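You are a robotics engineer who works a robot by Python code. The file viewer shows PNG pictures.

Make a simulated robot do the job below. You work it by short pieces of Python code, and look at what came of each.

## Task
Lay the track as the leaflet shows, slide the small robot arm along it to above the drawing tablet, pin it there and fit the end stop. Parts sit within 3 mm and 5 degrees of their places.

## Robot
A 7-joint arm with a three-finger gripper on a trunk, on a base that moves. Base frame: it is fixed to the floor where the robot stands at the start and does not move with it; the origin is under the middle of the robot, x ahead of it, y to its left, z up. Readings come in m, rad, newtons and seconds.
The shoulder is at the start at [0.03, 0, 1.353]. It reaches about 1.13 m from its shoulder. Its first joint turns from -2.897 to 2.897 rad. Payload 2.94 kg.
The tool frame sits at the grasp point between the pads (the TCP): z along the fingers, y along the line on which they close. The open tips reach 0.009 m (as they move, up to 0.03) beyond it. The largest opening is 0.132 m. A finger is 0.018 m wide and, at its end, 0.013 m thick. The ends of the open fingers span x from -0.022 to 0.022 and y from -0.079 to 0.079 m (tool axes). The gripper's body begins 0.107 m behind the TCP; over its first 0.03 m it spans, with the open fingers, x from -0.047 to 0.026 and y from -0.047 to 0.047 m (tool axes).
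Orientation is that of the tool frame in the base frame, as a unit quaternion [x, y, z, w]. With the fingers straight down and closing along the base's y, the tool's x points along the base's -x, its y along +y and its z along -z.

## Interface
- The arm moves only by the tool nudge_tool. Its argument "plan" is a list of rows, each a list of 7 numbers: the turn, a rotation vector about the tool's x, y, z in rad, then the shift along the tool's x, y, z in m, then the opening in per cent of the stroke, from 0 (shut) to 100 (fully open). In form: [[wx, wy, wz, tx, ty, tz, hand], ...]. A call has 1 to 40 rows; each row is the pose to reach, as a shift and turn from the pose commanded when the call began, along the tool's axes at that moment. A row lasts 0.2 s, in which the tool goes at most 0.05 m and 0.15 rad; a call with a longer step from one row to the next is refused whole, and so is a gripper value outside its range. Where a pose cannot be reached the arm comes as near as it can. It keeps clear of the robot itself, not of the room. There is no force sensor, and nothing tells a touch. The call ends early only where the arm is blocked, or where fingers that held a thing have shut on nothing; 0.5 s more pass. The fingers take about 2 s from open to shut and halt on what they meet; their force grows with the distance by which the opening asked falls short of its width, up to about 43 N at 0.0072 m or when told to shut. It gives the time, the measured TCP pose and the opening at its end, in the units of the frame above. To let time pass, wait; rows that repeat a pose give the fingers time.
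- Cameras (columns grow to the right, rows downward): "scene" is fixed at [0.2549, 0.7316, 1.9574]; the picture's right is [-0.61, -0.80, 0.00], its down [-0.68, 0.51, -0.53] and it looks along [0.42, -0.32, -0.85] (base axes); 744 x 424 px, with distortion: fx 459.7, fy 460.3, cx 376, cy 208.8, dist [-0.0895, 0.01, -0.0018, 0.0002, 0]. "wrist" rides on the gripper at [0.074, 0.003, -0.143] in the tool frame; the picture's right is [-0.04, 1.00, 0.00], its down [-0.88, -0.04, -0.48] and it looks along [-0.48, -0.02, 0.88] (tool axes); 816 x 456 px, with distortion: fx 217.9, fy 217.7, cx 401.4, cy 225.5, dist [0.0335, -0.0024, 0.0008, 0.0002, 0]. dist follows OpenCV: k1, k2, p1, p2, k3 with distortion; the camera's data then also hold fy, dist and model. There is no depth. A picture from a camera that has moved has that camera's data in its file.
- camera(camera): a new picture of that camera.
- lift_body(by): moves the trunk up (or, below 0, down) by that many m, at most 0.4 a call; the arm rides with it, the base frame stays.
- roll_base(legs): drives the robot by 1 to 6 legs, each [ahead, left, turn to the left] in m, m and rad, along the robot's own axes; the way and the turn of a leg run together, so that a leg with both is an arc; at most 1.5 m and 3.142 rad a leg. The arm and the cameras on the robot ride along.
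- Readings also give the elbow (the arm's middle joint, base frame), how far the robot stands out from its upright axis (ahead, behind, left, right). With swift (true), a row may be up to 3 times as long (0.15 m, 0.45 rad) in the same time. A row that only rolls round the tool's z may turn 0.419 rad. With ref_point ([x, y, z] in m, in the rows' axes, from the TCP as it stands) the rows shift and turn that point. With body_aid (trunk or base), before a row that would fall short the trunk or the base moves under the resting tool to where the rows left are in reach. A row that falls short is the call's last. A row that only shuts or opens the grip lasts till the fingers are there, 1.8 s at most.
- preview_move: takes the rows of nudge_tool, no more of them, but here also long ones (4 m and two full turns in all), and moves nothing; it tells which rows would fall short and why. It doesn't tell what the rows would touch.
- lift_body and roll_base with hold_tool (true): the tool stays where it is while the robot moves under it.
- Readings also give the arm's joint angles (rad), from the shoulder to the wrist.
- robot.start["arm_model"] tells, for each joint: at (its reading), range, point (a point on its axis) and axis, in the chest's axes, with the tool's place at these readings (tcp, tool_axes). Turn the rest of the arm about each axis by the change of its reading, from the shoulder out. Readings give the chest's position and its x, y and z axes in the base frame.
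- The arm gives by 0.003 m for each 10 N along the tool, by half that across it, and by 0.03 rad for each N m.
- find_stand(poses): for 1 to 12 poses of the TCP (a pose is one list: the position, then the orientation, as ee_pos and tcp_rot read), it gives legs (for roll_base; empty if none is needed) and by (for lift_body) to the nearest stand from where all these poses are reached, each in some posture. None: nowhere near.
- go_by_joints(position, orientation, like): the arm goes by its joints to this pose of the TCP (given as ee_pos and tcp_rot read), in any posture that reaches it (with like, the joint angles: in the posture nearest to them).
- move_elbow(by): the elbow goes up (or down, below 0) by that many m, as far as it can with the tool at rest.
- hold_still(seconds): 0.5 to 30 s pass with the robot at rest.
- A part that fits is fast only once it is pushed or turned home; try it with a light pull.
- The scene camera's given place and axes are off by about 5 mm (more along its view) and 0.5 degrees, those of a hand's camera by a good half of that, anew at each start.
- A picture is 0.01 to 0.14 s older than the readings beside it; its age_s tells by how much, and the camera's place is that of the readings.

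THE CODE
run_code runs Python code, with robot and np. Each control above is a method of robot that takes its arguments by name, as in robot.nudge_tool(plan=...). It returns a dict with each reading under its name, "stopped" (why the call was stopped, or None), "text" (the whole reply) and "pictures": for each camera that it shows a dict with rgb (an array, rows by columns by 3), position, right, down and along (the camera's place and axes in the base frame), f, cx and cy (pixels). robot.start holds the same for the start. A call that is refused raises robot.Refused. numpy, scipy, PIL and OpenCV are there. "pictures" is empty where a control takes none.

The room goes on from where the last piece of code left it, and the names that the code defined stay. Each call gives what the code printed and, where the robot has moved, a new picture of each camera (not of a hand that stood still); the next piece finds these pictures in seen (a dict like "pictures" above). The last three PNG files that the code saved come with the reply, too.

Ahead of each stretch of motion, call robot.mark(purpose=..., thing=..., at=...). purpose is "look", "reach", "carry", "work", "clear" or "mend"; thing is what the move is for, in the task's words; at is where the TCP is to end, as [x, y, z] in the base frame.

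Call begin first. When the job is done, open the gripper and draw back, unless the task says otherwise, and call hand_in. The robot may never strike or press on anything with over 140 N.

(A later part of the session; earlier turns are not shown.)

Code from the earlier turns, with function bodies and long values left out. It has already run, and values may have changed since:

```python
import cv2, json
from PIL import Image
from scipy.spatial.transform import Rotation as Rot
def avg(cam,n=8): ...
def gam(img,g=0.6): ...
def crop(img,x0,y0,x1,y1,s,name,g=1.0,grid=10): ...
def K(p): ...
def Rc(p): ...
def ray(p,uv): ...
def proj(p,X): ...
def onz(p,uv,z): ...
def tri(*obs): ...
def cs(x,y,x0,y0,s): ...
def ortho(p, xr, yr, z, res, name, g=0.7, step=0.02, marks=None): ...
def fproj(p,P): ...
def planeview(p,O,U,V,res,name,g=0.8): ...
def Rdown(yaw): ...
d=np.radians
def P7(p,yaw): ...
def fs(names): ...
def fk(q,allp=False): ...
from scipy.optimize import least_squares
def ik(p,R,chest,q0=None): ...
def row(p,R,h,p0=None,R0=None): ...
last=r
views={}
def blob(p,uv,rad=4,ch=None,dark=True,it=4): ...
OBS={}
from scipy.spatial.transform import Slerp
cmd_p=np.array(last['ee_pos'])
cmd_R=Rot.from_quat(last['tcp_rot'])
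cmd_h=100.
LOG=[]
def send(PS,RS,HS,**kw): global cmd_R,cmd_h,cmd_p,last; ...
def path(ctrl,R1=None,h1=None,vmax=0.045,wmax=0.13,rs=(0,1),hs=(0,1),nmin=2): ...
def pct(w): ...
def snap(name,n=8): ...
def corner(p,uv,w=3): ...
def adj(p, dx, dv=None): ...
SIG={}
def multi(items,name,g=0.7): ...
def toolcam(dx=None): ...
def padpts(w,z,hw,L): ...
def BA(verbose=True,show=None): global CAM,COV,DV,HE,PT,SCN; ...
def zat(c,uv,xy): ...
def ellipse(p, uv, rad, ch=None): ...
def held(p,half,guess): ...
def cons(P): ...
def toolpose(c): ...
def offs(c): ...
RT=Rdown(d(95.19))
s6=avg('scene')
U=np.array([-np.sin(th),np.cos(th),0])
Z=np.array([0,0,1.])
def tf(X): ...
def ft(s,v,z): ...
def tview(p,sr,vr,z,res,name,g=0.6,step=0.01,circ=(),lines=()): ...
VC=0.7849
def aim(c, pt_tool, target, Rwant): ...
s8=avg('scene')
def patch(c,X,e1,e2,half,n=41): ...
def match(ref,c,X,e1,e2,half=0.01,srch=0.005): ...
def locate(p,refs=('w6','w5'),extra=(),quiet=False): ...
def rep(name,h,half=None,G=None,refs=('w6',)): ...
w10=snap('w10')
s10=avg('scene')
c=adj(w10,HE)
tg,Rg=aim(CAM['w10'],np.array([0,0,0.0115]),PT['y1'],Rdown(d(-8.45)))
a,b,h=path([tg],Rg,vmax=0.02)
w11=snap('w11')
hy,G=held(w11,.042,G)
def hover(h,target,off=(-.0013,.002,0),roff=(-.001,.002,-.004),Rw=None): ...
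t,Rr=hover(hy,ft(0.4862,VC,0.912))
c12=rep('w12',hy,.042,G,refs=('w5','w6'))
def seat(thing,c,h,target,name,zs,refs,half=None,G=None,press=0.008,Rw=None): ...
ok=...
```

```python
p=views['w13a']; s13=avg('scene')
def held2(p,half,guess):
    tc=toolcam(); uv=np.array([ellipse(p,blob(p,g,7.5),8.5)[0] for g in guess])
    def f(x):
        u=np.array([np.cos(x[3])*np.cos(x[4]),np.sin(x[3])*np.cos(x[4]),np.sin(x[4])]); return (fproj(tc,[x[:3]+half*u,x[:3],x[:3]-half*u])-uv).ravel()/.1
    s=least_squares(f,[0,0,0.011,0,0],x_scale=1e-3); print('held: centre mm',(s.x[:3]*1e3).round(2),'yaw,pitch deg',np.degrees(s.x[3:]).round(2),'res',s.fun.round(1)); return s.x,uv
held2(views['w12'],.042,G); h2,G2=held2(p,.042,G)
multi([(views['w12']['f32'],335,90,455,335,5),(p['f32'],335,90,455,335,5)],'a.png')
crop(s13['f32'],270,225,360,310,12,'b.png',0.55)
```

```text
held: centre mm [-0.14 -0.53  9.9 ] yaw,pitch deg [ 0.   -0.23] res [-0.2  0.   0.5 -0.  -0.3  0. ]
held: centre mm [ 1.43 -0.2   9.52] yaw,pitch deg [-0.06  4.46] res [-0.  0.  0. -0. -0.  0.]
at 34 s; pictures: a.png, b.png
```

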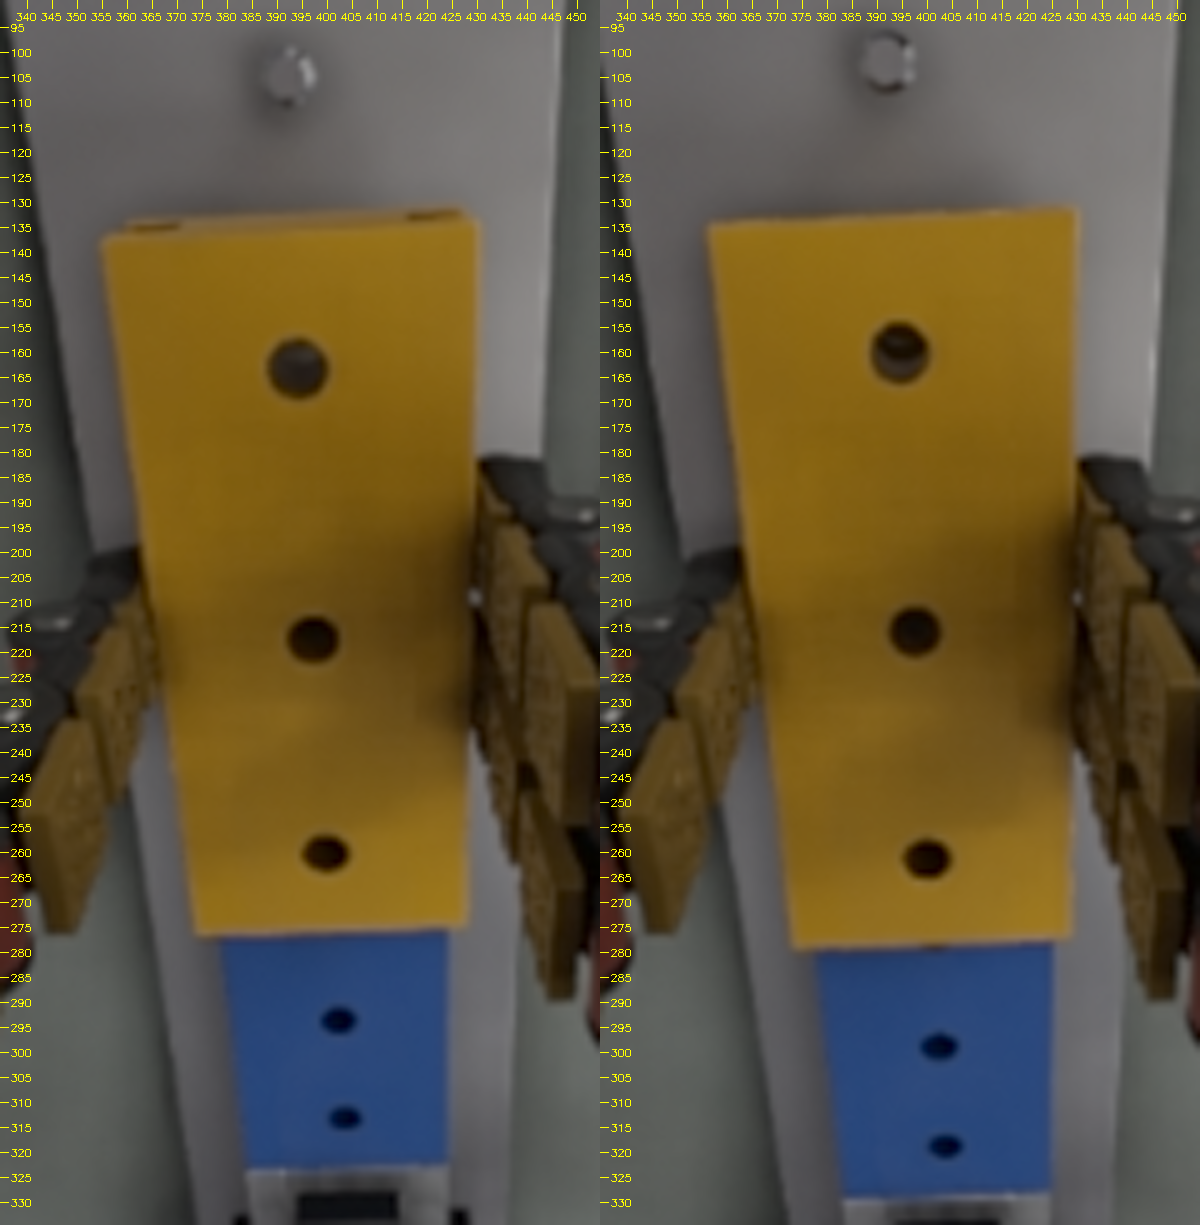

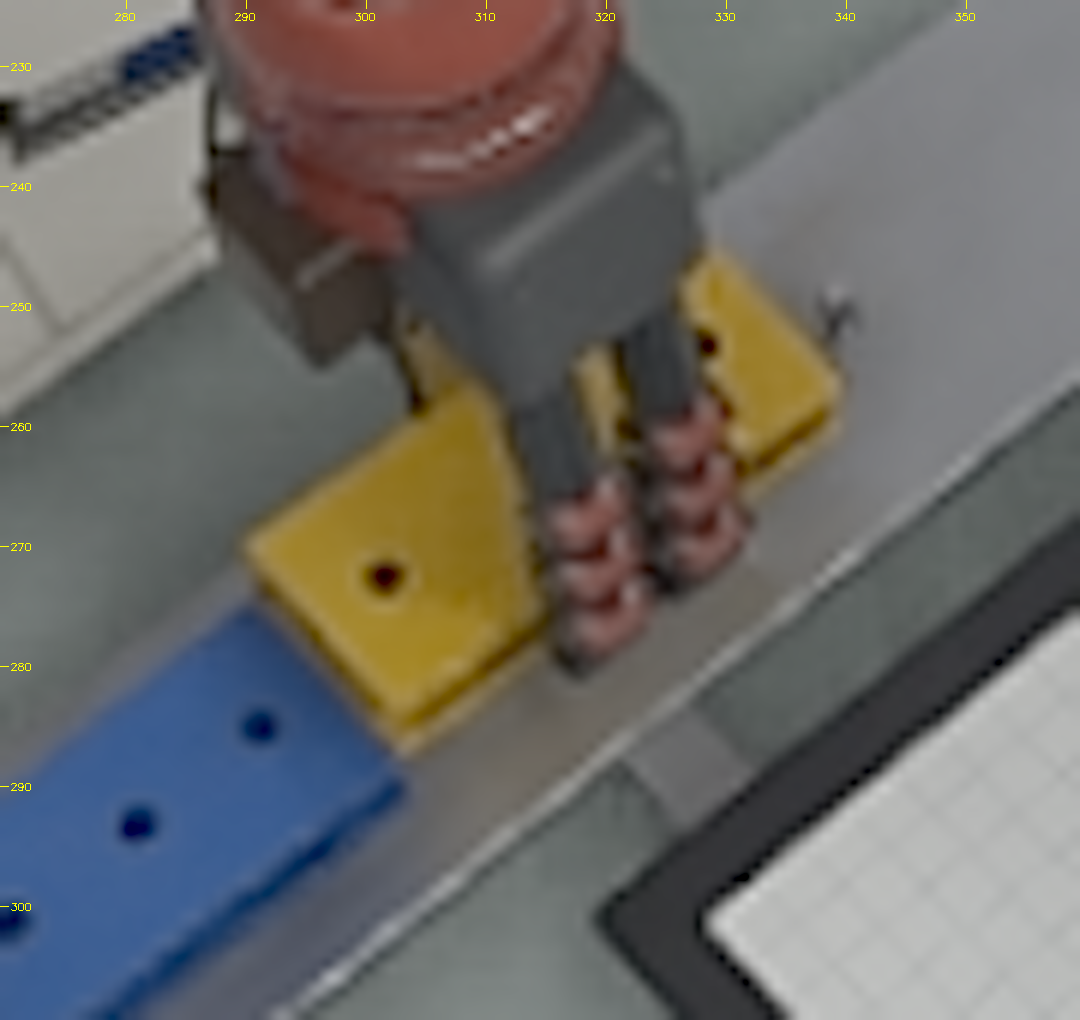

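```python
X,res=tri((CAM['w5'],[388.3,30.6]),(CAM['w10'],[628.5,153.2])); print('stud top',tf(X),res)
def Rpiece(h):  # piece frame in tool
    return Rot.from_euler('z',h[3])*Rot.from_euler('y',-h[4])
Rw=RT*Rpiece(h2).inv()
t,Rr=aim(c12,h2[:3],ft(0.4838,0.7848,0.9085),Rw)
robot.mark(purpose='mend',thing='yellow track piece',at=t.tolist())
print(t-cmd_p)
send(*path([cmd_p+Z*0.016,t],Rr,vmax=0.006,rs=(0.6,1)))
c14=rep('w14',h2,refs=('w12',)); h3,G3=held2(views['w14'],.042,G2)
def where(c,h):
    pp,R=toolpose(c); print('piece',tf(pp+R.apply(h[:3])),'rot err mrad (s,v,z)',(tf((R*Rpiece(h)*RT.inv()).as_rotvec())*1e3).round(1))
where(c14,h3)
```

```text
stud top [0.3033 0.785  0.8734] [array([0.2, 0.1]), array([-0.1,  0.2])]
[0.0004 0.0002 0.02  ]
t 36.0 stopped None cmd [0.7385 0.5539 0.9184] ee [0.7375, 0.5546, 0.9175] err mm [-1.   0.7 -0.9] rot mrad [-0.5  4.7 -0.8] w 0.0496 trunk [-0.416, 0.124]
cam in ee [ 0.073   0.0038 -0.1428] [-0.3811 -0.3999  1.5783] in cmd [ 0.0721  0.0041 -0.1421] [-0.3847 -0.3962  1.5799]
located 64 dv [ 0.3 -0.3  0.1  0.6  1.  -0.6] med res px 0.028110967202394477
piece [0.4843 0.7847 0.9084] rot err mrad [-75.1  -5.8   1.5] off [array([-1.2,  1.5, -0.6]), array([ 0.6,  5.2, -2.2])]
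held: centre mm [ 1.45 -0.23  9.69] yaw,pitch deg [-0.01  4.78] res [-0.1  0.   0.3 -0.  -0.1  0. ]
piece [0.4842 0.7847 0.9082] rot err mrad (s,v,z) [1.1 8.2 1.6]
at 36 s; pictures: scene, wrist
```

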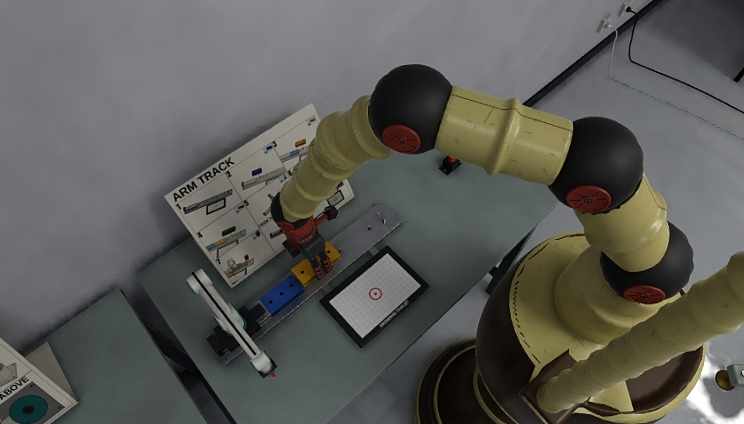

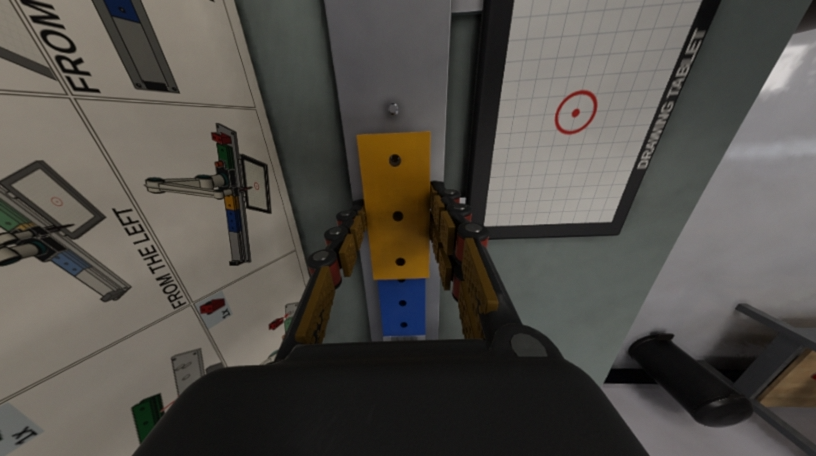

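```python
hy=h3.copy(); hy[4]=d(4.75); Rw=RT*Rpiece(hy).inv()
ty,Ry=aim(c14,hy[:3],ft(0.4860,0.7848,0.8828),Rw)
robot.mark(purpose='carry',thing='yellow track piece',at=ty.tolist())
seq=[(-.0022,.0225),(-.002,.0195),(-.0007,.018),(0,.017),(0,.0145),(0,.011)]
send([ty+U*a+Z*z for a,z in seq],[Ry]*len(seq),[cmd_h]*len(seq))
c15=rep('w15',hy,refs=('w12',)); h3,G3=held2(views['w15'],.042,G2); where(c15,hy)
```

```text
t 37.5 stopped None cmd [0.7384 0.5557 0.9039] ee [0.738, 0.5569, 0.905] err mm [-0.4  1.2  1.1] rot mrad [-2.5 -1.1 -1.8] w 0.0496 trunk [-0.416, 0.124]
cam in ee [ 0.0729  0.0037 -0.1423] [-0.3861 -0.3998  1.5775] in cmd [ 0.0714  0.0042 -0.1436] [-0.3832 -0.3988  1.5795]
located 60 dv [-0.1 -1.  -0.2 -0.6 -1.7  0.1] med res px 0.03447871229310806
piece [0.4861 0.7849 0.8949] rot err mrad [-82.9 -12.7   0.3] off [array([-1.2,  1.6,  0.5]), array([ 0.3, -0. , -1.5])]
held: centre mm [ 1.5  -0.24  9.61] yaw,pitch deg [-0.03  4.74] res [-0.1  0.   0.3 -0.  -0.2  0. ]
piece [0.4861 0.7849 0.8949] rot err mrad (s,v,z) [-5.1 -0.8  0.7]
at 38 s; pictures: scene, wrist
```

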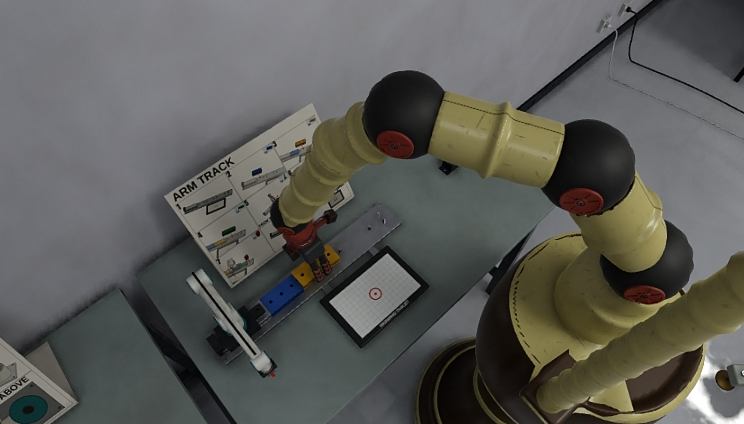

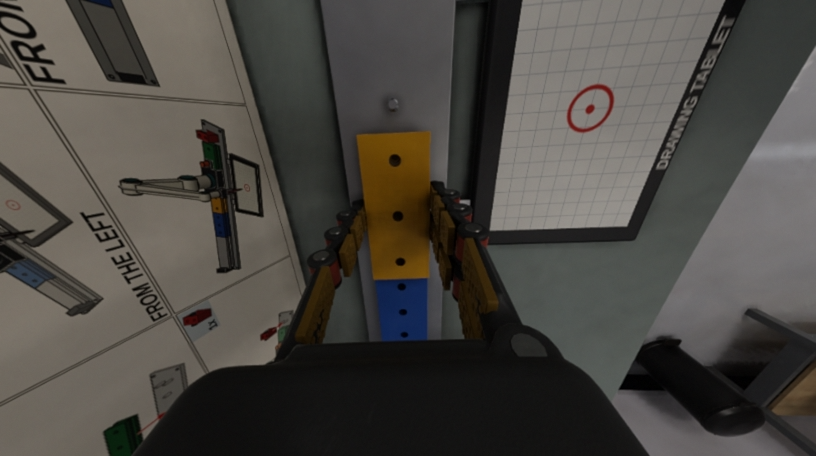

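```python
def home(thing,t,Rr,h,ztop,name,refs,half=None,G=None,press=0.008,pre=(0.009,0.006)):
    if pre:
        r=send([t+Z*z for z in pre],[Rr]*len(pre),[cmd_h]*len(pre))
        c1=rep(name+'a',h,refs=refs); pp,R=toolpose(c1); zz=(pp+R.apply(h[:3]))[2]
        if r['stopped'] or zz-ztop-pre[-1]>0.0025: print('resists'); return False
    robot.mark(purpose='work',thing=thing,at=t.tolist())
    send([t+Z*z for z in(0.002,-press*.25,-press*.65,-press)],[Rr]*4,[cmd_h]*4)
    c2=rep(name+'b',h,refs=refs)
    if half: held2(views[name+'b'],half,G)
    pp,R=toolpose(c2); zz=(pp+R.apply(h[:3]))[2]
    if zz-ztop>0.0012: print('not home'); return False
    send([t+Z*z for z in(-0.003,0.001,0.003)],[Rr]*3,[cmd_h]*3)
    rep(name+'c',h,refs=refs)
    if half: held2(views[name+'c'],half,G)
    return True
ok=home('yellow track piece',ty,Ry,hy,0.8828,'w16',('w12',),.042,G2)
if ok: tview(CAM['w16c'],(0.35,0.65),(0.72,0.85),0.883,0.0002,'a.png',circ=[(0.5962+a,VC,0.005) for a in(-.032,0,.032,-.068,-.11,-.152)]+[(0.4082,VC,.005)]);
```

```text
t 38.4 stopped None cmd [0.7384 0.5557 0.8989] ee [0.7379, 0.5574, 0.8993] err mm [-0.5  1.7  0.4] rot mrad [ 0.3 -1.  -1.8] w 0.0496 trunk [-0.416, 0.124]
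cam in ee [ 0.0745  0.0037 -0.1424] [-0.3815 -0.3998  1.576 ] in cmd [ 0.0728  0.0043 -0.1429] [-0.3807 -0.4011  1.5776]
located 55 dv [-0.3 -0.1 -0.1  1.3  0.8 -1.6] med res px 0.039888258421569844
piece [0.4858 0.7849 0.8895] rot err mrad [-80.7 -13.5  -0.1] off [array([-1.1,  1.3,  0.1]), array([ 2.5, -0.8, -1.9])]
t 39.4 stopped None cmd [0.7384 0.5557 0.8849] ee [0.7379, 0.5566, 0.8922] err mm [-0.5  0.9  7.3] rot mrad [-3.1 10.1 -3.6] w 0.0496 trunk [-0.416, 0.124]
cam in ee [ 0.0725  0.0026 -0.1428] [-0.384  -0.3981  1.5767] in cmd [ 0.0719  0.0017 -0.1503] [-0.39   -0.3889  1.5823]
located 51 dv [-0.7 -1.3  0.5  2.  -2.1 -0.4] med res px 0.05288446568195582
piece [0.486  0.7852 0.8833] rot err mrad [-83.1  -2.4  -0.5] off [array([-0.8,  1.6,  7.9]), array([ 0.1, 10.2, -2.8])]
held: centre mm [ 1.49 -0.25  9.52] yaw,pitch deg [-0.03  4.52] res [-0.1  0.   0.3 -0.  -0.1  0. ]
t 40.5 stopped None cmd [0.7384 0.5557 0.8959] ee [0.738, 0.5562, 0.8956] err mm [-0.4  0.5 -0.3] rot mrad [-1.2  0.3 -3.2] w 0.0496 trunk [-0.416, 0.124]
cam in ee [ 0.0732  0.0026 -0.1411] [-0.38   -0.3996  1.5747] in cmd [ 0.0725  0.0031 -0.1409] [-0.3791 -0.3989  1.5781]
located 54 dv [-1.5 -0.4  0.9  3.1  0.4 -2.6] med res px 0.05171293941586441
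piece [0.4858 0.785  0.8855] rot err mrad [-81.4 -13.6  -1.2] off [array([-1.1,  1.3, -0.9]), array([ 1.8, -0.9, -3. ])]
held: centre mm [ 1.48 -0.26  9.63] yaw,pitch deg [-0.02  4.64] res [-0.1  0.   0.2 -0.  -0.1  0. ]
at 40 s; pictures: scene, wrist, a.png
```

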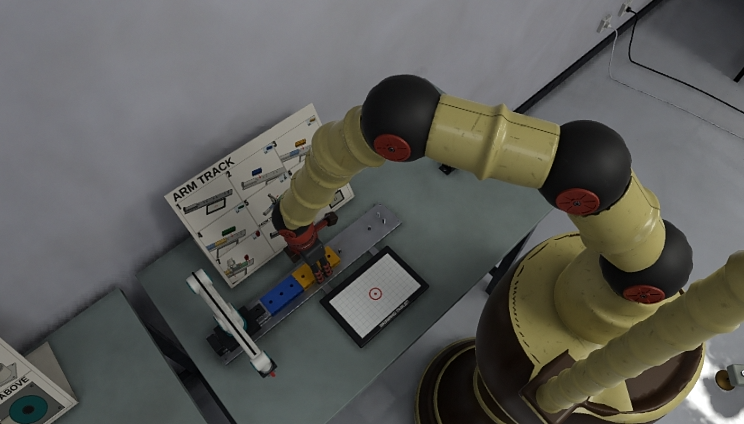

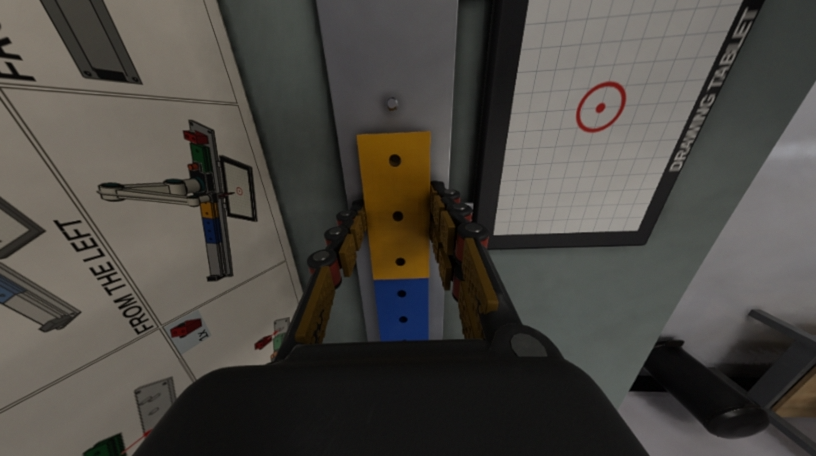

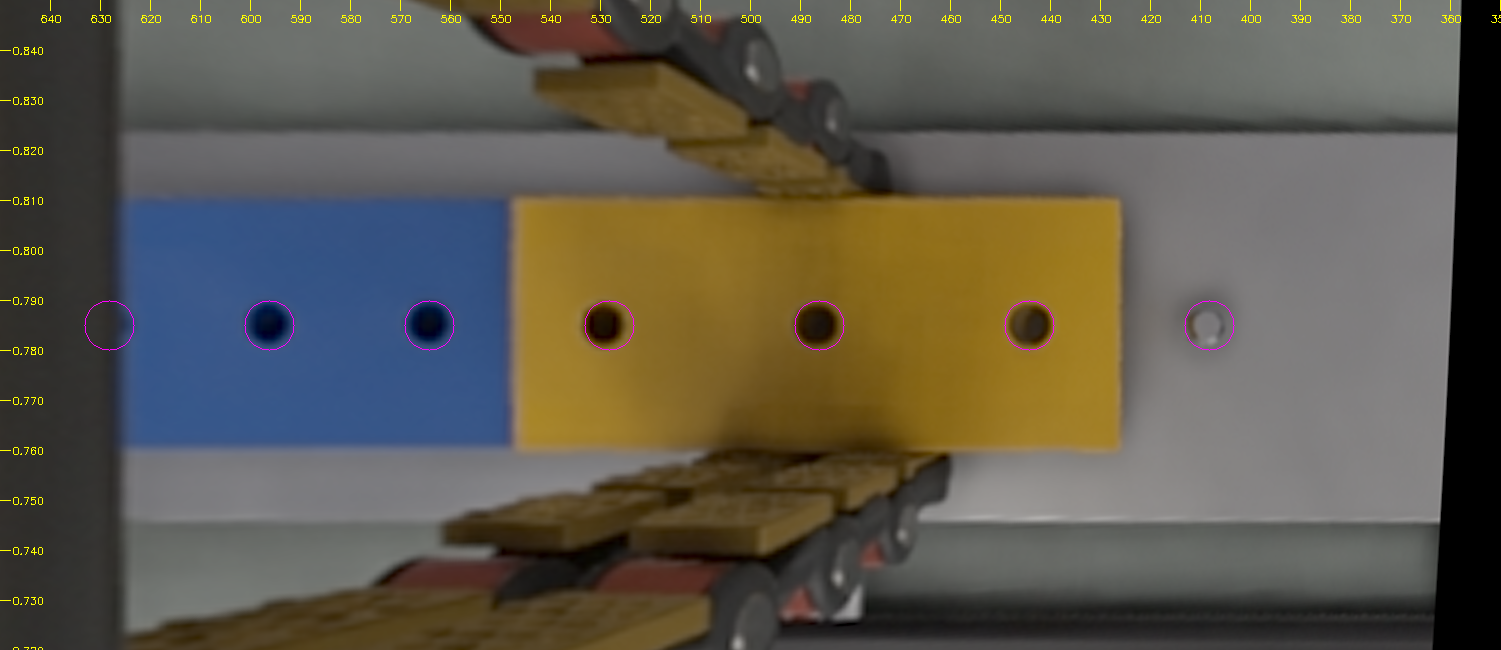

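```python
robot.mark(purpose='mend',thing='yellow track piece',at=ft(0.486,0.785,0.8955).tolist())
t2,R2=aim(CAM['w16a'],np.array([0,-.0004,0.0125]),ft(0.4860,0.7850,0.8828),RT); R2=Rot.from_rotvec([0,-.002,.003])*RT
print(t2-ty)
sl=Slerp([0,1],Rot.concatenate([Ry,R2]))
send([ty,ty]+[ty+(t2-ty)*f for f in(.4,.8,1,1)],[Ry,Ry]+[sl(f) for f in(.3,.75,1,1)],[cmd_h]+[pct(.06)]*4+[pct(.036)])
c17=rep('w17',[0,-.0004,.0125],refs=('w12',)); G=fproj(toolcam(),[[.042,0,.0125],[0,0,.0125],[-.042,0,.0125]]); hy,G=held(views['w17'],.042,G); where(c17,hy)
```

```text
[ 0.0001 -0.0021  0.0022]
t 43.3 stopped None cmd [0.7386 0.5536 0.8952] ee [0.739, 0.5566, 0.8954] err mm [0.4 3.  0.2] rot mrad [-4.2  0.4 -3. ] w 0.0493 trunk [-0.416, 0.124]
cam in ee [ 0.0747  0.0035 -0.1406] [-0.3821 -0.3992  1.5781] in cmd [ 0.0712  0.0029 -0.1411] [-0.379  -0.3961  1.5818]
located 57 dv [-1.5 -0.5  2.1  1.7 -0.9 -0.4] med res px 0.053144439608317384
piece [0.4868 0.7851 0.883 ] rot err mrad [-1.8 -2.  -0.8] off [array([-1.2,  2.1,  0.4]), array([-1.8,  0. , -3.8])]
held: centre mm [ 1.   -0.42 12.35] yaw,pitch deg [0.07 0.02] res [-0.2 -0.   0.4  0.1 -0.2 -0.1  0.1] [[394.31, 160.81], [397.29, 214.83], [399.74, 257.67]]
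piece [0.4858 0.7851 0.8832] rot err mrad (s,v,z) [-1.8 -1.6 -1.9]
at 43 s; pictures: scene, wrist
```

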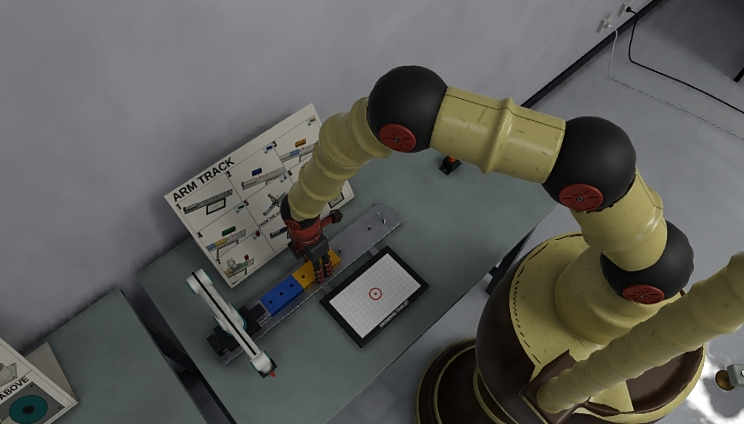

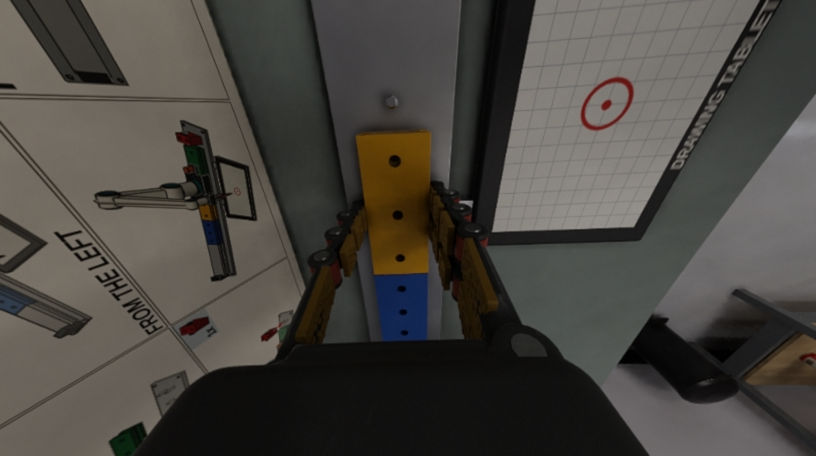

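```python
ty=cmd_p.copy(); Ry=cmd_R
send([ty+Z*z for z in(0.0015,0.004)],[Ry]*2,[cmd_h]*2)
c=rep('w18',hy,refs=('w12',)); pp,R=toolpose(c); zz=(pp+R.apply(hy[:3]))[2]
if zz>0.885:
    zs=(0.009,0.015,0.0195,0.0195,0.016,0.012,0.009)
    send([ty+Z*z for z in zs],[Ry]*len(zs),[cmd_h]*len(zs))
    c=rep('w19',hy,refs=('w12',)); pp,R=toolpose(c); zz=(pp+R.apply(hy[:3]))[2]
    if zz<0.8945: ok=home('yellow track piece',ty,Ry,hy,0.8830,'w20',('w12',),.042,G,press=0.009,pre=None)
```

```text
t 44.1 stopped None cmd [0.7386 0.5536 0.8992] ee [0.739, 0.5555, 0.8972] err mm [ 0.4  1.9 -2. ] rot mrad [-2.6 -3.8 -4.5] w 0.0493 trunk [-0.416, 0.124]
cam in ee [ 0.0729  0.0031 -0.1411] [-0.3835 -0.397   1.5775] in cmd [ 0.0706  0.0033 -0.1393] [-0.3778 -0.3986  1.5814]
located 56 dv [-1.5 -0.9  1.4  0.7 -0.4 -0.2] med res px 0.047957978026758497
piece [0.4859 0.785  0.8847] rot err mrad [-1.7 -3.6 -0.9] off [array([-1.2,  2.2, -2.1]), array([-1.7, -1.7, -3.9])]
at 44 s; pictures: scene, wrist
```

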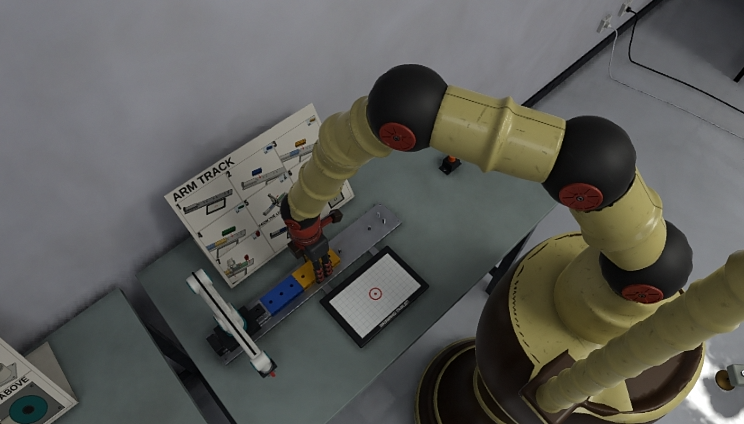

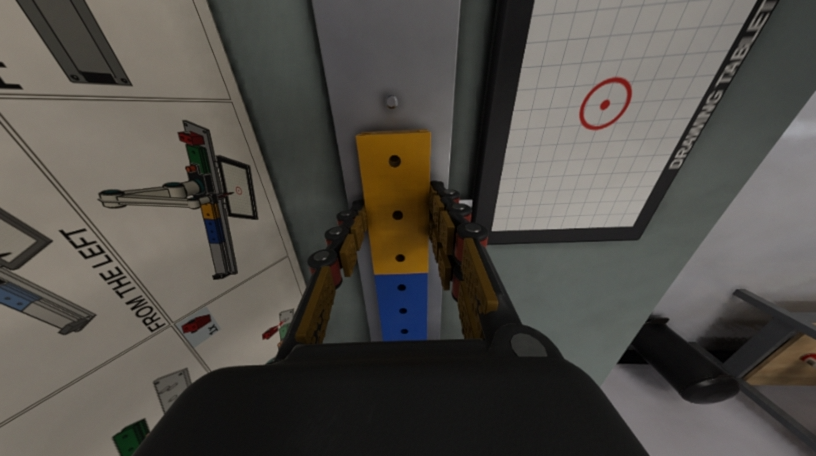

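```python
ty=ty+U*0.0008
zs=(0.009,0.015,0.020,0.020,0.016,0.012,0.009)
send([ty+Z*z for z in zs],[Ry]*len(zs),[cmd_h]*len(zs))
c=rep('w19',hy,refs=('w12',)); pp,R=toolpose(c); zz=(pp+R.apply(hy[:3]))[2]
def home(thing,t,Rr,h,ztop,name,refs,half=None,G=None,press=0.009,pull=0.0045):
    robot.mark(purpose='work',thing=thing,at=t.tolist())
    send([t+Z*z for z in(0.004,0,-press*.4,-press*.75,-press)],[Rr]*5,[cmd_h]*5)
    c2=rep(name+'b',h,refs=refs)
    if half: held2(views[name+'b'],half,G)
    pp,R=toolpose(c2); zz=(pp+R.apply(h[:3]))[2]
    if zz-ztop>0.0012: print('not home'); return False
    send([t+Z*z for z in(-0.003,0.002,pull)],[Rr]*3,[cmd_h]*3)
    rep(name+'c',h,refs=refs)
    if half: held2(views[name+'c'],half,G)
    return True
if zz<0.8945: ok=home('yellow track piece',ty,Ry,hy,0.8830,'w20',('w12',),.042,G)
```

```text
t 45.9 stopped None cmd [0.7385 0.5544 0.9042] ee [0.7383, 0.5554, 0.9033] err mm [-0.2  1.  -0.9] rot mrad [-2.7 -1.  -4.5] w 0.0493 trunk [-0.416, 0.124]
cam in ee [ 0.0728  0.0039 -0.1423] [-0.3826 -0.3999  1.5761] in cmd [ 0.0714  0.0044 -0.1416] [-0.3792 -0.3994  1.5806]
located 57 dv [-0.2 -0.6  0.5 -0.5  0.5 -0.9] med res px 0.04305208969083907
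piece [0.4861 0.785  0.8911] rot err mrad [-1.5 -2.4 -0.9] off [array([-1.2,  1.6, -0.7]), array([-1.5, -0.4, -3.9])]
t 47.1 stopped None cmd [0.7385 0.5544 0.8862] ee [0.7389, 0.5553, 0.8953] err mm [0.4 0.9 9.1] rot mrad [-5.7  1.7 -3. ] w 0.0493 trunk [-0.416, 0.124]
cam in ee [ 0.0724  0.0043 -0.1424] [-0.3812 -0.3996  1.5796] in cmd [ 0.0708  0.0037 -0.1519] [-0.3781 -0.3944  1.5838]
located 55 dv [-0.4 -0.9  0.3  1.4 -1.1 -0.7] med res px 0.05000196507657506
piece [0.4861 0.7853 0.8831] rot err mrad [-3.9 -1.3 -2.7] off [array([-0.9,  1.7,  9.3]), array([-3.9,  0.7, -5.7])]
held: centre mm [ 1.02 -0.41 12.34] yaw,pitch deg [0.03 0.15] res [-0.1  0.   0.2 -0.  -0.1  0. ]
t 48.2 stopped None cmd [0.7385 0.5544 0.8997] ee [0.7379, 0.5552, 0.901] err mm [-0.6  0.8  1.3] rot mrad [-2.6 -3.8 -4.5] w 0.0493 trunk [-0.416, 0.124]
cam in ee [ 0.0731  0.0034 -0.1418] [-0.3822 -0.3976  1.5777] in cmd [ 0.0718  0.0047 -0.1433] [-0.3765 -0.3992  1.5815]
located 57 dv [-0.3 -0.4  0.4  2.  -0.5 -0.3] med res px 0.04372348436208995
piece [0.486  0.785  0.8883] rot err mrad [-0.9 -4.9 -1.3] off [array([-1.2,  1.6,  1. ]), array([-0.9, -2.9, -4.3])]
held: centre mm [ 1.05 -0.43 12.24] yaw,pitch deg [0.01 0.17] res [-0.1  0.   0.3 -0.  -0.2  0. ]
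at 48 s; pictures: scene, wrist
```

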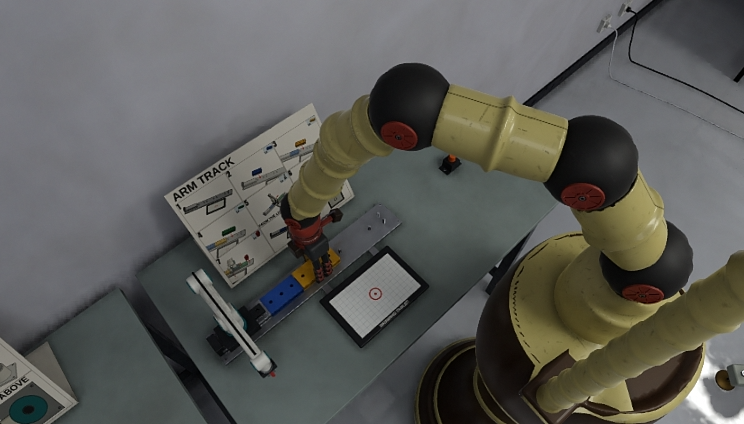

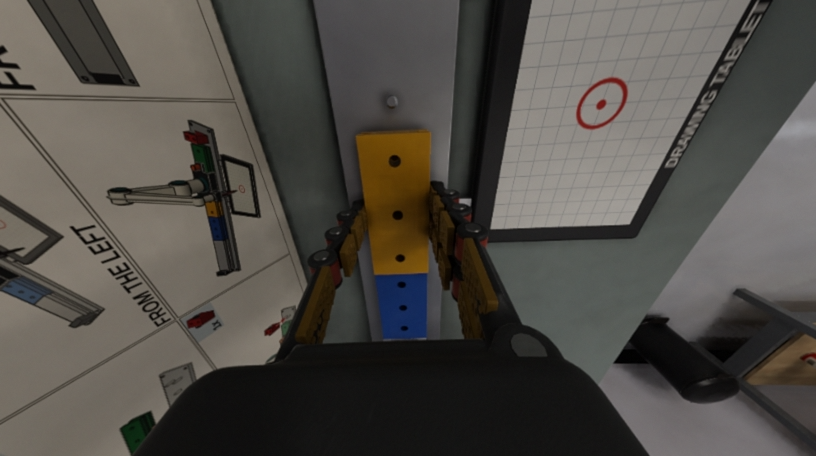

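```python
def edges(c,sr,z):
    im,ss,vv,_=tview(c,sr,(0.75,0.82),z,0.00005,None); pr=im.mean(1); gr=np.abs(np.gradient(pr@[.3,.59,.11]))
    a=(abs(vv-0.81)<.002); b=(abs(vv-0.76)<.002); f=lambda a:(vv[a]*gr[a]**3).sum()/(gr[a]**3).sum(); return np.round([1e3*(f(a)+f(b))/2,1e3*(f(a)-f(b))],2)
for n in('w7','w8','w9'):
    c=CAM[n]=locate(views[n],('w6',),quiet=True); print(n,'blue',edges(c,(0.635,0.643),.883),'rail',edges(c,(0.649,0.654),.883),'H',blob(views[n],proj(c,PT['H']),6), 'holes',[tf(onz(c,ellipse(views[n],g,8.5)[0],.883))[:2] for g in([397.38,216.1],[399.25,249.4])], views[n]['st']['joint angles'])
for n in('w12','w13a','w14','w15','w16a','w16b','w16c','w17','w18','w19','w20b','w20c'):
    c=CAM[n]; o=[]
    for s_ in(0.5962,0.5642):
        o.append((1e3*tf(onz(c,blob(views[n],proj(c,ft(s_,VC,.883)),5),.883))[:2]).round(2))
    print(n,o,edges(c,(0.575,0.6),.883),edges(c,(0.53,0.54),.883),views[n]['st']['joint angles'])
multi([(views['w8']['f32'],360,240,440,310,8),(views['w9']['f32'],360,240,440,310,8)],'a.png')
multi([(views['w20b']['f32'],360,245,440,315,8),(views['w20c']['f32'],360,245,440,315,8)],'b.png')
```

```text
w7 blue [785.21  51.73] rail [785.12  49.69] H [401.0232 285.2829] holes [array([0.5996, 0.7851]), array([0.6327, 0.785 ])] [-0.712, 0.859, 0.506, 1.223, 0.005, 0.55, -0.956]
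w8 blue [785.66  49.68] rail [785.1   49.92] H [401.5792 290.1377] holes [array([0.5965, 0.7855]), array([0.6285, 0.7855])] [-0.712, 0.88, 0.504, 1.206, 0.005, 0.548, -0.956]
w9 blue [785.03  49.65] rail [785.11  49.94] H [401.0884 290.0146] holes [array([0.5966, 0.7849]), array([0.6286, 0.7849])] [-0.714, 0.869, 0.508, 1.216, 0.003, 0.546, -0.956]
w12 [array([596.02, 785.35]), array([572.85, 787.21])] [785.6   50.04] [784.55  52.77] [-0.562, 0.693, 0.604, 1.382, -0.002, 0.457, -1.098]
w13a [array([596.2 , 785.24]), array([568.68, 786.04])] [785.6   50.26] [783.97  51.68] [-0.564, 0.73, 0.599, 1.351, 0.009, 0.464, -1.11]
w14 [array([596.09, 785.35]), array([566.29, 785.36])] [785.68  49.79] [784.59  51.35] [-0.595, 0.719, 0.593, 1.353, -0.138, 0.511, -0.948]
w15 [array([596.25, 785.31]), array([564.04, 785.39])] [785.72  49.91] [785.92  51.61] [-0.602, 0.759, 0.571, 1.354, -0.164, 0.494, -0.916]
w16a [array([596.26, 785.35]), array([564.23, 785.44])] [785.5   49.82] [785.43  51.47] [-0.6, 0.766, 0.572, 1.351, -0.162, 0.485, -0.918]
w16b [array([596.3 , 785.27]), array([564.26, 785.45])] [785.54  50.04] [785.29  50.03] [-0.599, 0.796, 0.564, 1.326, -0.148, 0.503, -0.932]
w16c [array([596.27, 785.28]), array([564.3 , 785.43])] [785.57  49.89] [785.18  50.71] [-0.6, 0.773, 0.574, 1.346, -0.166, 0.483, -0.913]
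w17 [array([596.22, 785.24]), array([564.19, 785.37])] [785.55  49.97] [785.07  50.16] [-0.567, 0.757, 0.583, 1.37, -0.01, 0.426, -1.087]
w18 [array([596.21, 785.27]), array([564.12, 785.34])] [785.59  49.92] [785.12  50.65] [-0.567, 0.75, 0.585, 1.375, -0.012, 0.422, -1.084]
w19 [array([596.18, 785.26]), array([564.07, 785.31])] [785.63  50.11] [785.31  52.51] [-0.567, 0.74, 0.583, 1.381, -0.01, 0.431, -1.087]
w20b [array([596.2, 785.2]), array([564.24, 785.39])] [785.58  49.99] [785.42  50.12] [-0.567, 0.77, 0.578, 1.356, -0.012, 0.436, -1.082]
w20c [array([596.2 , 785.28]), array([564.17, 785.34])] [785.56  50.03] [785.2   51.86] [-0.567, 0.744, 0.586, 1.379, -0.012, 0.426, -1.084]
at 48 s; pictures: a.png, b.png
```

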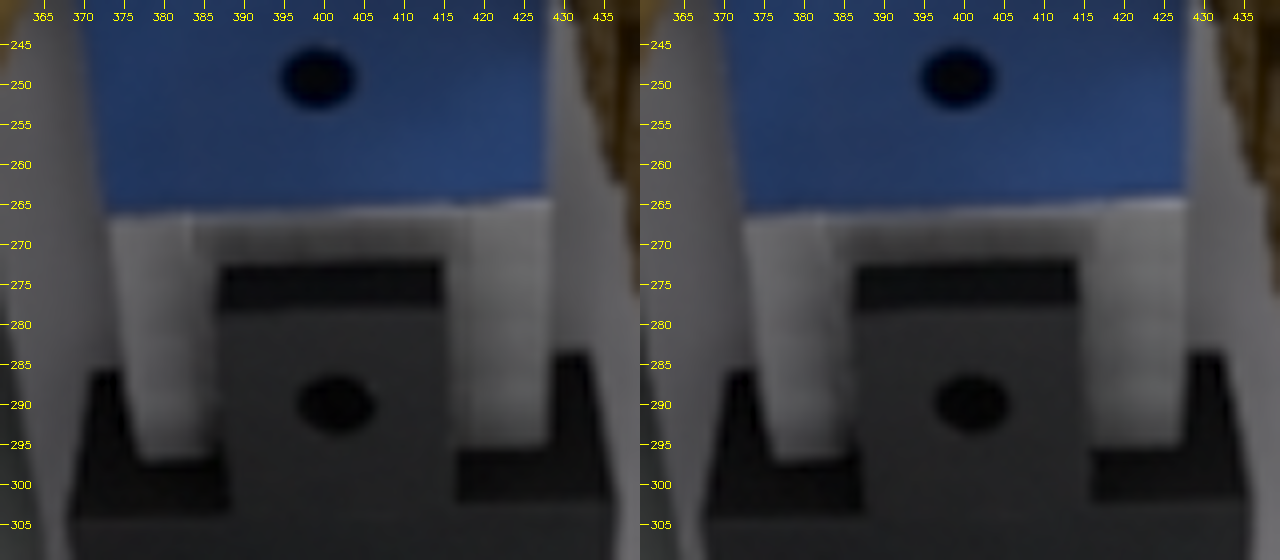

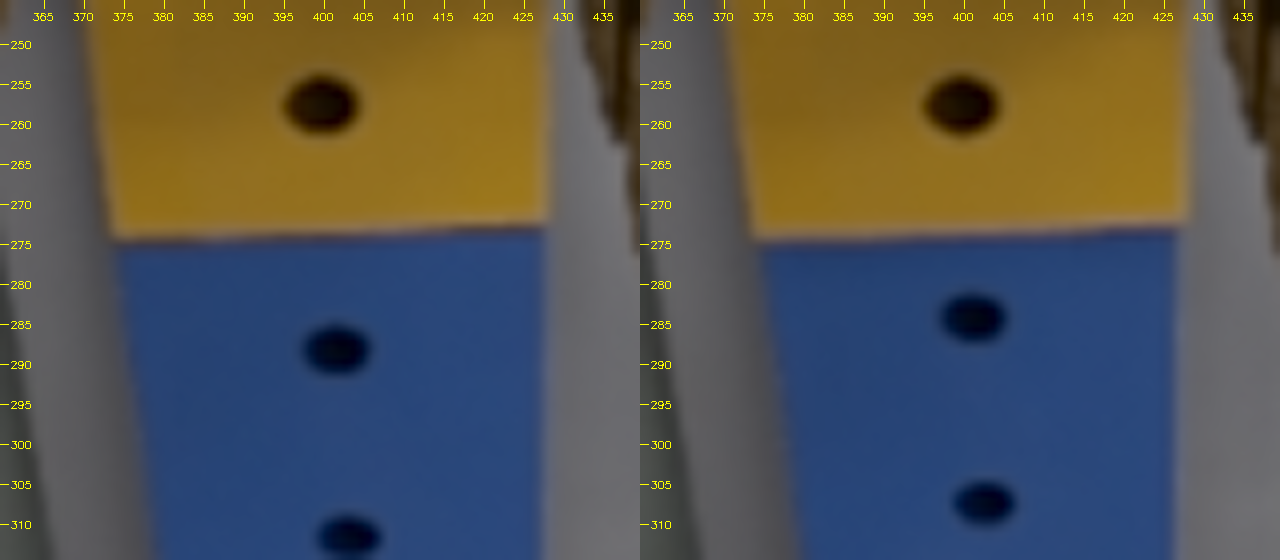

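```python
s21=avg('scene',12)
for n,p in(('s8',s8),('s10',s10),('s13',s13),('s21',s21)):
    print(n,[(1e3*tf(onz(CAM['s0'],blob(p,g,2.7),.883))[:2]).round(2) for g in([270.3,301.2],[280.8,293.2],[291,285])], blob(p,OBS[('s0','T')],3,ch=[0,1,1]))
for n in('w12','w13a'):
    c=CAM[n]; print(n,'blue',edges(c,(0.632,0.641),.883),'rail',edges(c,(0.650,0.657),.883),edges(c,(0.66,0.67),.883))
for n in('w8','w9'):
    c=CAM[n]; print(n,'blue',edges(c,(0.632,0.641),.883),edges(c,(0.552,0.56),.883),'rail',edges(c,(0.650,0.657),.883),edges(c,(0.66,0.67),.883))
for cp,cR,st in LOG:
    a,B=fk(st['joint angles']); Rch=np.array(st['chest axes']).T
    print(st['time_s'],cp,'fk-cmd',((a+[0.2076,0.2356,1.3522]-cp)*1e3).round(1),'ee-cmd',((st['ee_pos']-cp)*1e3).round(1),st['chest position'],st['chest axes'][2])
```

```text
s8 [array([628.26, 785.96]), array([600.43, 785.52]), array([571.49, 787.39])] [375.032  293.3672]
s10 [array([628.46, 785.06]), array([596.05, 784.8 ]), array([564.27, 784.97])] [375.0302 293.3627]
s13 [array([628.44, 785.17]), array([595.98, 784.8 ]), array([563.93, 784.93])] [375.0292 293.3657]
s21 [array([628.6 , 785.14]), array([596.05, 784.89]), array([564.38, 784.99])] [375.0314 293.3679]
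w12 blue [785.76  50.2 ] rail [785.38  50.3 ] [785.55  50.55]
w13a blue [785.63  49.94] rail [785.71  49.89] [785.58  50.27]
w8 blue [785.65  49.68] [786.05  50.97] rail [785.09  49.92] [785.16  50.04]
w9 blue [785.04  49.72] [785.74  51.43] rail [785.07  49.89] [785.12  50.26]
5.9 [ 0.7034 -0.0034  0.935 ] fk-cmd [-4.4  3.   6.6] ee-cmd [-2.   0.7  0.5] [0.2082, 0.2339, 1.3515] [0.0046, -0.0011, 1.0]
7.7 [ 0.6522 -0.0867  0.8825] fk-cmd [-3.3  5.2  7.7] ee-cmd [-1.3  1.4  1.4] [0.2078, 0.2338, 1.3518] [0.0046, -0.002, 1.0]
9.1 [ 0.6522 -0.0867  0.8825] fk-cmd [-3.2  5.   8.2] ee-cmd [-2.1  1.   2.1] [0.2076, 0.2337, 1.3518] [0.0044, -0.002, 1.0]
14.5 [0.7426 0.5    0.96  ] fk-cmd [-4.2 -0.3  6.9] ee-cmd [-0.4  1.5  0. ] [0.2099, 0.24, 1.3506] [0.0052, 0.0033, 1.0]
16.4 [0.7296 0.6632 0.9176] fk-cmd [-3.4 -0.9  6.4] ee-cmd [ 0.2  1.4 -1.3] [0.2087, 0.242, 1.3512] [0.0053, 0.0046, 1.0]
17.6 [0.7288 0.6628 0.9006] fk-cmd [-2.7 -1.1  7.9] ee-cmd [0.7 1.3 0.4] [0.2101, 0.2415, 1.3521] [0.0052, 0.005, 1.0]
18.5 [0.7288 0.6628 0.8866] fk-cmd [-0.8  0.5 13.5] ee-cmd [0.8 2.3 7.9] [0.2075, 0.2393, 1.3508] [0.0033, 0.0032, 1.0]
19.4 [0.7288 0.6628 0.8976] fk-cmd [-3.7 -0.6  5.2] ee-cmd [ 0.1  0.6 -3.2] [0.2103, 0.2422, 1.3513] [0.0055, 0.0049, 1.0]
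20.4 [0.7288 0.6628 0.8946] fk-cmd [-3.9 -0.5  6.2] ee-cmd [-0.2  2.4 -1.3] [0.2091, 0.242, 1.3511] [0.0049, 0.0047, 1.0]
25.7 [0.7576 0.1739 0.925 ] fk-cmd [-3.9  0.8  7.4] ee-cmd [-0.9  0.2 -0.6] [0.2097, 0.2374, 1.3524] [0.0053, 0.0005, 1.0]
27.9 [0.7572 0.1746 0.8833] fk-cmd [-3.9  2.1  6. ] ee-cmd [-1.5  0.9 -0.1] [0.2097, 0.2374, 1.3524] [0.0053, 0.0005, 1.0]
33.2 [0.7385 0.5529 0.9221] fk-cmd [-2.8 -0.9  6.3] ee-cmd [0.  0.7 0.6] [0.2101, 0.2399, 1.3511] [0.0054, 0.004, 1.0]
34.4 [0.7381 0.5537 0.8984] fk-cmd [-0.1  2.7 17.2] ee-cmd [ 0.1  1.6 13.1] [0.2043, 0.2371, 1.3535] [0.0017, 0.0014, 1.0]
36.0 [0.7385 0.5539 0.9184] fk-cmd [-3.5 -0.3  6.8] ee-cmd [-1.   0.7 -0.9] [0.2094, 0.2402, 1.3523] [0.0054, 0.0039, 1.0]
37.5 [0.7384 0.5557 0.9039] fk-cmd [-4.  -0.8  7. ] ee-cmd [-0.4  1.2  1.1] [0.2095, 0.2402, 1.3523] [0.0055, 0.0039, 1.0]
38.4 [0.7384 0.5557 0.8989] fk-cmd [-3.3 -1.1  8. ] ee-cmd [-0.5  1.7  0.4] [0.2107, 0.2411, 1.3518] [0.0056, 0.0043, 1.0]
39.4 [0.7384 0.5557 0.8849] fk-cmd [-2.1  0.3 13. ] ee-cmd [-0.5  0.9  7.3] [0.2074, 0.2392, 1.3523] [0.0036, 0.003, 1.0]
40.5 [0.7384 0.5557 0.8959] fk-cmd [-3.6 -1.8  7. ] ee-cmd [-0.4  0.5 -0.3] [0.2096, 0.2407, 1.352] [0.0058, 0.0042, 1.0]
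43.3 [0.7386 0.5536 0.8952] fk-cmd [-3.6  0.3  7.3] ee-cmd [0.4 3.  0.2] [0.2088, 0.241, 1.3507] [0.0051, 0.0038, 1.0]
44.1 [0.7386 0.5536 0.8992] fk-cmd [-3.6  0.   5.5] ee-cmd [ 0.4  1.9 -2. ] [0.2107, 0.2412, 1.3518] [0.0061, 0.0041, 1.0]
45.9 [0.7385 0.5544 0.9042] fk-cmd [-4.  -0.8  6. ] ee-cmd [-0.2  1.  -0.9] [0.2096, 0.2407, 1.3517] [0.0055, 0.0039, 1.0]
47.1 [0.7385 0.5544 0.8862] fk-cmd [-0.6  1.  13.8] ee-cmd [0.4 0.9 9.1] [0.2044, 0.2374, 1.3515] [0.0028, 0.002, 1.0]
48.2 [0.7385 0.5544 0.8997] fk-cmd [-4.8 -1.6  7.3] ee-cmd [-0.6  0.8  1.3] [0.2094, 0.24, 1.3512] [0.0056, 0.0038, 1.0]
at 48 s; pictures: none, as the robot has not moved
```

```python
import os
print(sorted(os.listdir('.')))
def shift(a,b,box):
    x0,y0,x1,y1=box; A=a[y0:y1,x0:x1].mean(2).astype(np.float32); B=b[y0-8:y1+8,x0-8:x1+8].mean(2).astype(np.float32)
    W=np.array([[1,0,8],[0,1,8]],np.float32); cc,W=cv2.findTransformECC(A,B,W,cv2.MOTION_TRANSLATION,(3,100,1e-6),None,3); return (W[:,2]-8).round(3)
box=(500,350,600,412)
print(shift(s6['f32'],s8['f32'],box),shift(s21['f32'],s13['f32'],box),shift(s21['f32'],seen['scene']['rgb'].astype(np.float32),box))
```

```text
['.link', '.mark', '.new', '.shown', 'a.png', 'b.png', 'c.png', 'now.json', 'pics', 'printed.txt']
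[1.958 0.39 ] [3.029 1.137] [ 0.007 -0.032]
at 48 s; pictures: none, as the robot has not moved
```

```python
fl=sorted(os.listdir('pics'),key=lambda f:os.path.getmtime('pics/'+f)); print(len(fl),fl[:10],fl[-30:])
```

```text
628 ['024_wrist.json', '115_wrist.png', '220_scene.json', '289_wrist.png', '136_wrist.png', '001_scene.png', '103_wrist.json', '257_wrist.png', '178_wrist.png', '269_wrist.png'] ['062_wrist.json', '181_scene.json', '156_scene.json', '238_wrist.png', '315_wrist.png', '287_wrist.json', '185_scene.png', '278_wrist.png', '251_wrist.json', '235_wrist.json', '095_wrist.json', '001_scene.json', '148_wrist.json', '167_wrist.json', '134_wrist.json', '241_wrist.json', '267_wrist.json', '195_wrist.png', '293_wrist.png', '099_wrist.json', '093_wrist.png', '061_wrist.json', '244_wrist.png', '312_wrist.json', '012_scene.json', '281_wrist.json', '159_wrist.json', '085_scene.json', '263_wrist.json', '238_wrist.json']
at 48 s; pictures: none, as the robot has not moved
```

```python
prev=None
for f in sorted(f for f in os.listdir('pics') if f.endswith('scene.png')):
    im=np.array(Image.open('pics/'+f).convert('RGB')).astype(np.float32)
    if int(f[:3])<40: continue
    try: sh=shift(s21['f32'],im,box)
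    except Exception as e: sh=np.array([99,99.])
    if prev is None or np.abs(sh-prev).max()>0.05: print(f,sh)
    prev=sh
print([f[:3] for f in sorted(os.listdir('pics')) if f.endswith('scene.png')])
```

```text
047_scene.png [24.204 -1.23 ]
057_scene.png [ 3.215 -1.153]
067_scene.png [ 3.148 -1.73 ]
085_scene.png [ 3.492 -2.243]
095_scene.png [ 3.705 -1.965]
105_scene.png [0.571 0.158]
123_scene.png [-0.289  0.838]
141_scene.png [-0.139  0.759]
151_scene.png [1.672 1.217]
169_scene.png [-0.259  0.581]
180_scene.png [ 2.027 -1.386]
198_scene.png [ 1.978 -1.393]
208_scene.png [0.306 0.338]
218_scene.png [3.019 1.132]
236_scene.png [0.301 0.267]
246_scene.png [0.212 0.306]
274_scene.png [-0.259  0.005]
284_scene.png [0.425 0.34 ]
294_scene.png [-0.319 -0.117]
322_scene.png [ 0.007 -0.032]
['000', '001', '002', '003', '004', '005', '006', '007', '008', '009', '010', '011', '012', '013', '031', '047', '057', '067', '068', '069', '070', '071', '072', '073', '074', '075', '085', '095', '105', '106', '107', '108', '109', '110', '111', '112', '113', '123', '124', '125', '126', '127', '128', '129', '130', '131', '141', '151', '152', '153', '154', '155', '156', '157', '158', '159', '169', '180', '181', '182', '183', '184', '185', '186', '187', '188', '198', '208', '218', '219', '220', '221', '222', '223', '224', '225', '226', '236', '246', '274', '284', '294', '322', '323', '324', '325', '326', '327', '328', '329', '330', '331', '332', '333', '334']
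at 48 s; pictures: none, as the robot has not moved
```

```python
robot.mark(purpose='work',thing='yellow track piece',at=ty.tolist())
zs=(0.010,0.017,0.0215,0.0215,0.017,0.012,0.008)
send([ty+Z*z for z in zs],[Ry]*len(zs),[cmd_h]*len(zs))
if last['ee_pos'][2]-cmd_p[2]<0.003:
    zs=(0.003,-0.002,-0.007,-0.011,-0.015,-0.015,-0.015,-0.015)
    send([ty+Z*z for z in zs],[Ry]*len(zs),[cmd_h]*len(zs))
    c=rep('w22b',hy,refs=('w12',)); held2(views['w22b'],.042,G); print(shift(s21['f32'],avg('scene',3)['f32'],box))
```

```text
t 49.9 stopped None cmd [0.7385 0.5544 0.9032] ee [0.7388, 0.556, 0.9027] err mm [ 0.3  1.6 -0.5] rot mrad [-4.3  3.2 -4.5] w 0.0493 trunk [-0.416, 0.124]
t 51.5 stopped None cmd [0.7385 0.5544 0.8802] ee [0.7387, 0.5574, 0.8951] err mm [ 0.2  3.  14.9] rot mrad [-5.7  1.7 -3. ] w 0.0493 trunk [-0.416, 0.124]
cam in ee [ 0.0751  0.0034 -0.1419] [-0.3815 -0.3979  1.5804] in cmd [ 0.0714  0.0028 -0.1572] [-0.3784 -0.3926  1.5846]
located 55 dv [-0.6 -0.3  0.9  2.4 -1.4  0.9] med res px 0.05529254036153475
piece [0.4861 0.7859 0.883 ] rot err mrad [-3.9 -0.3 -1.4] off [array([-0.3,  1.8, 15.2]), array([-3.9,  1.7, -4.4])]
held: centre mm [ 0.96 -0.38 12.4 ] yaw,pitch deg [0.03 0.31] res [-0.   0.   0.1 -0.  -0.   0. ]
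[4.426 1.586]
at 52 s; pictures: scene, wrist
```

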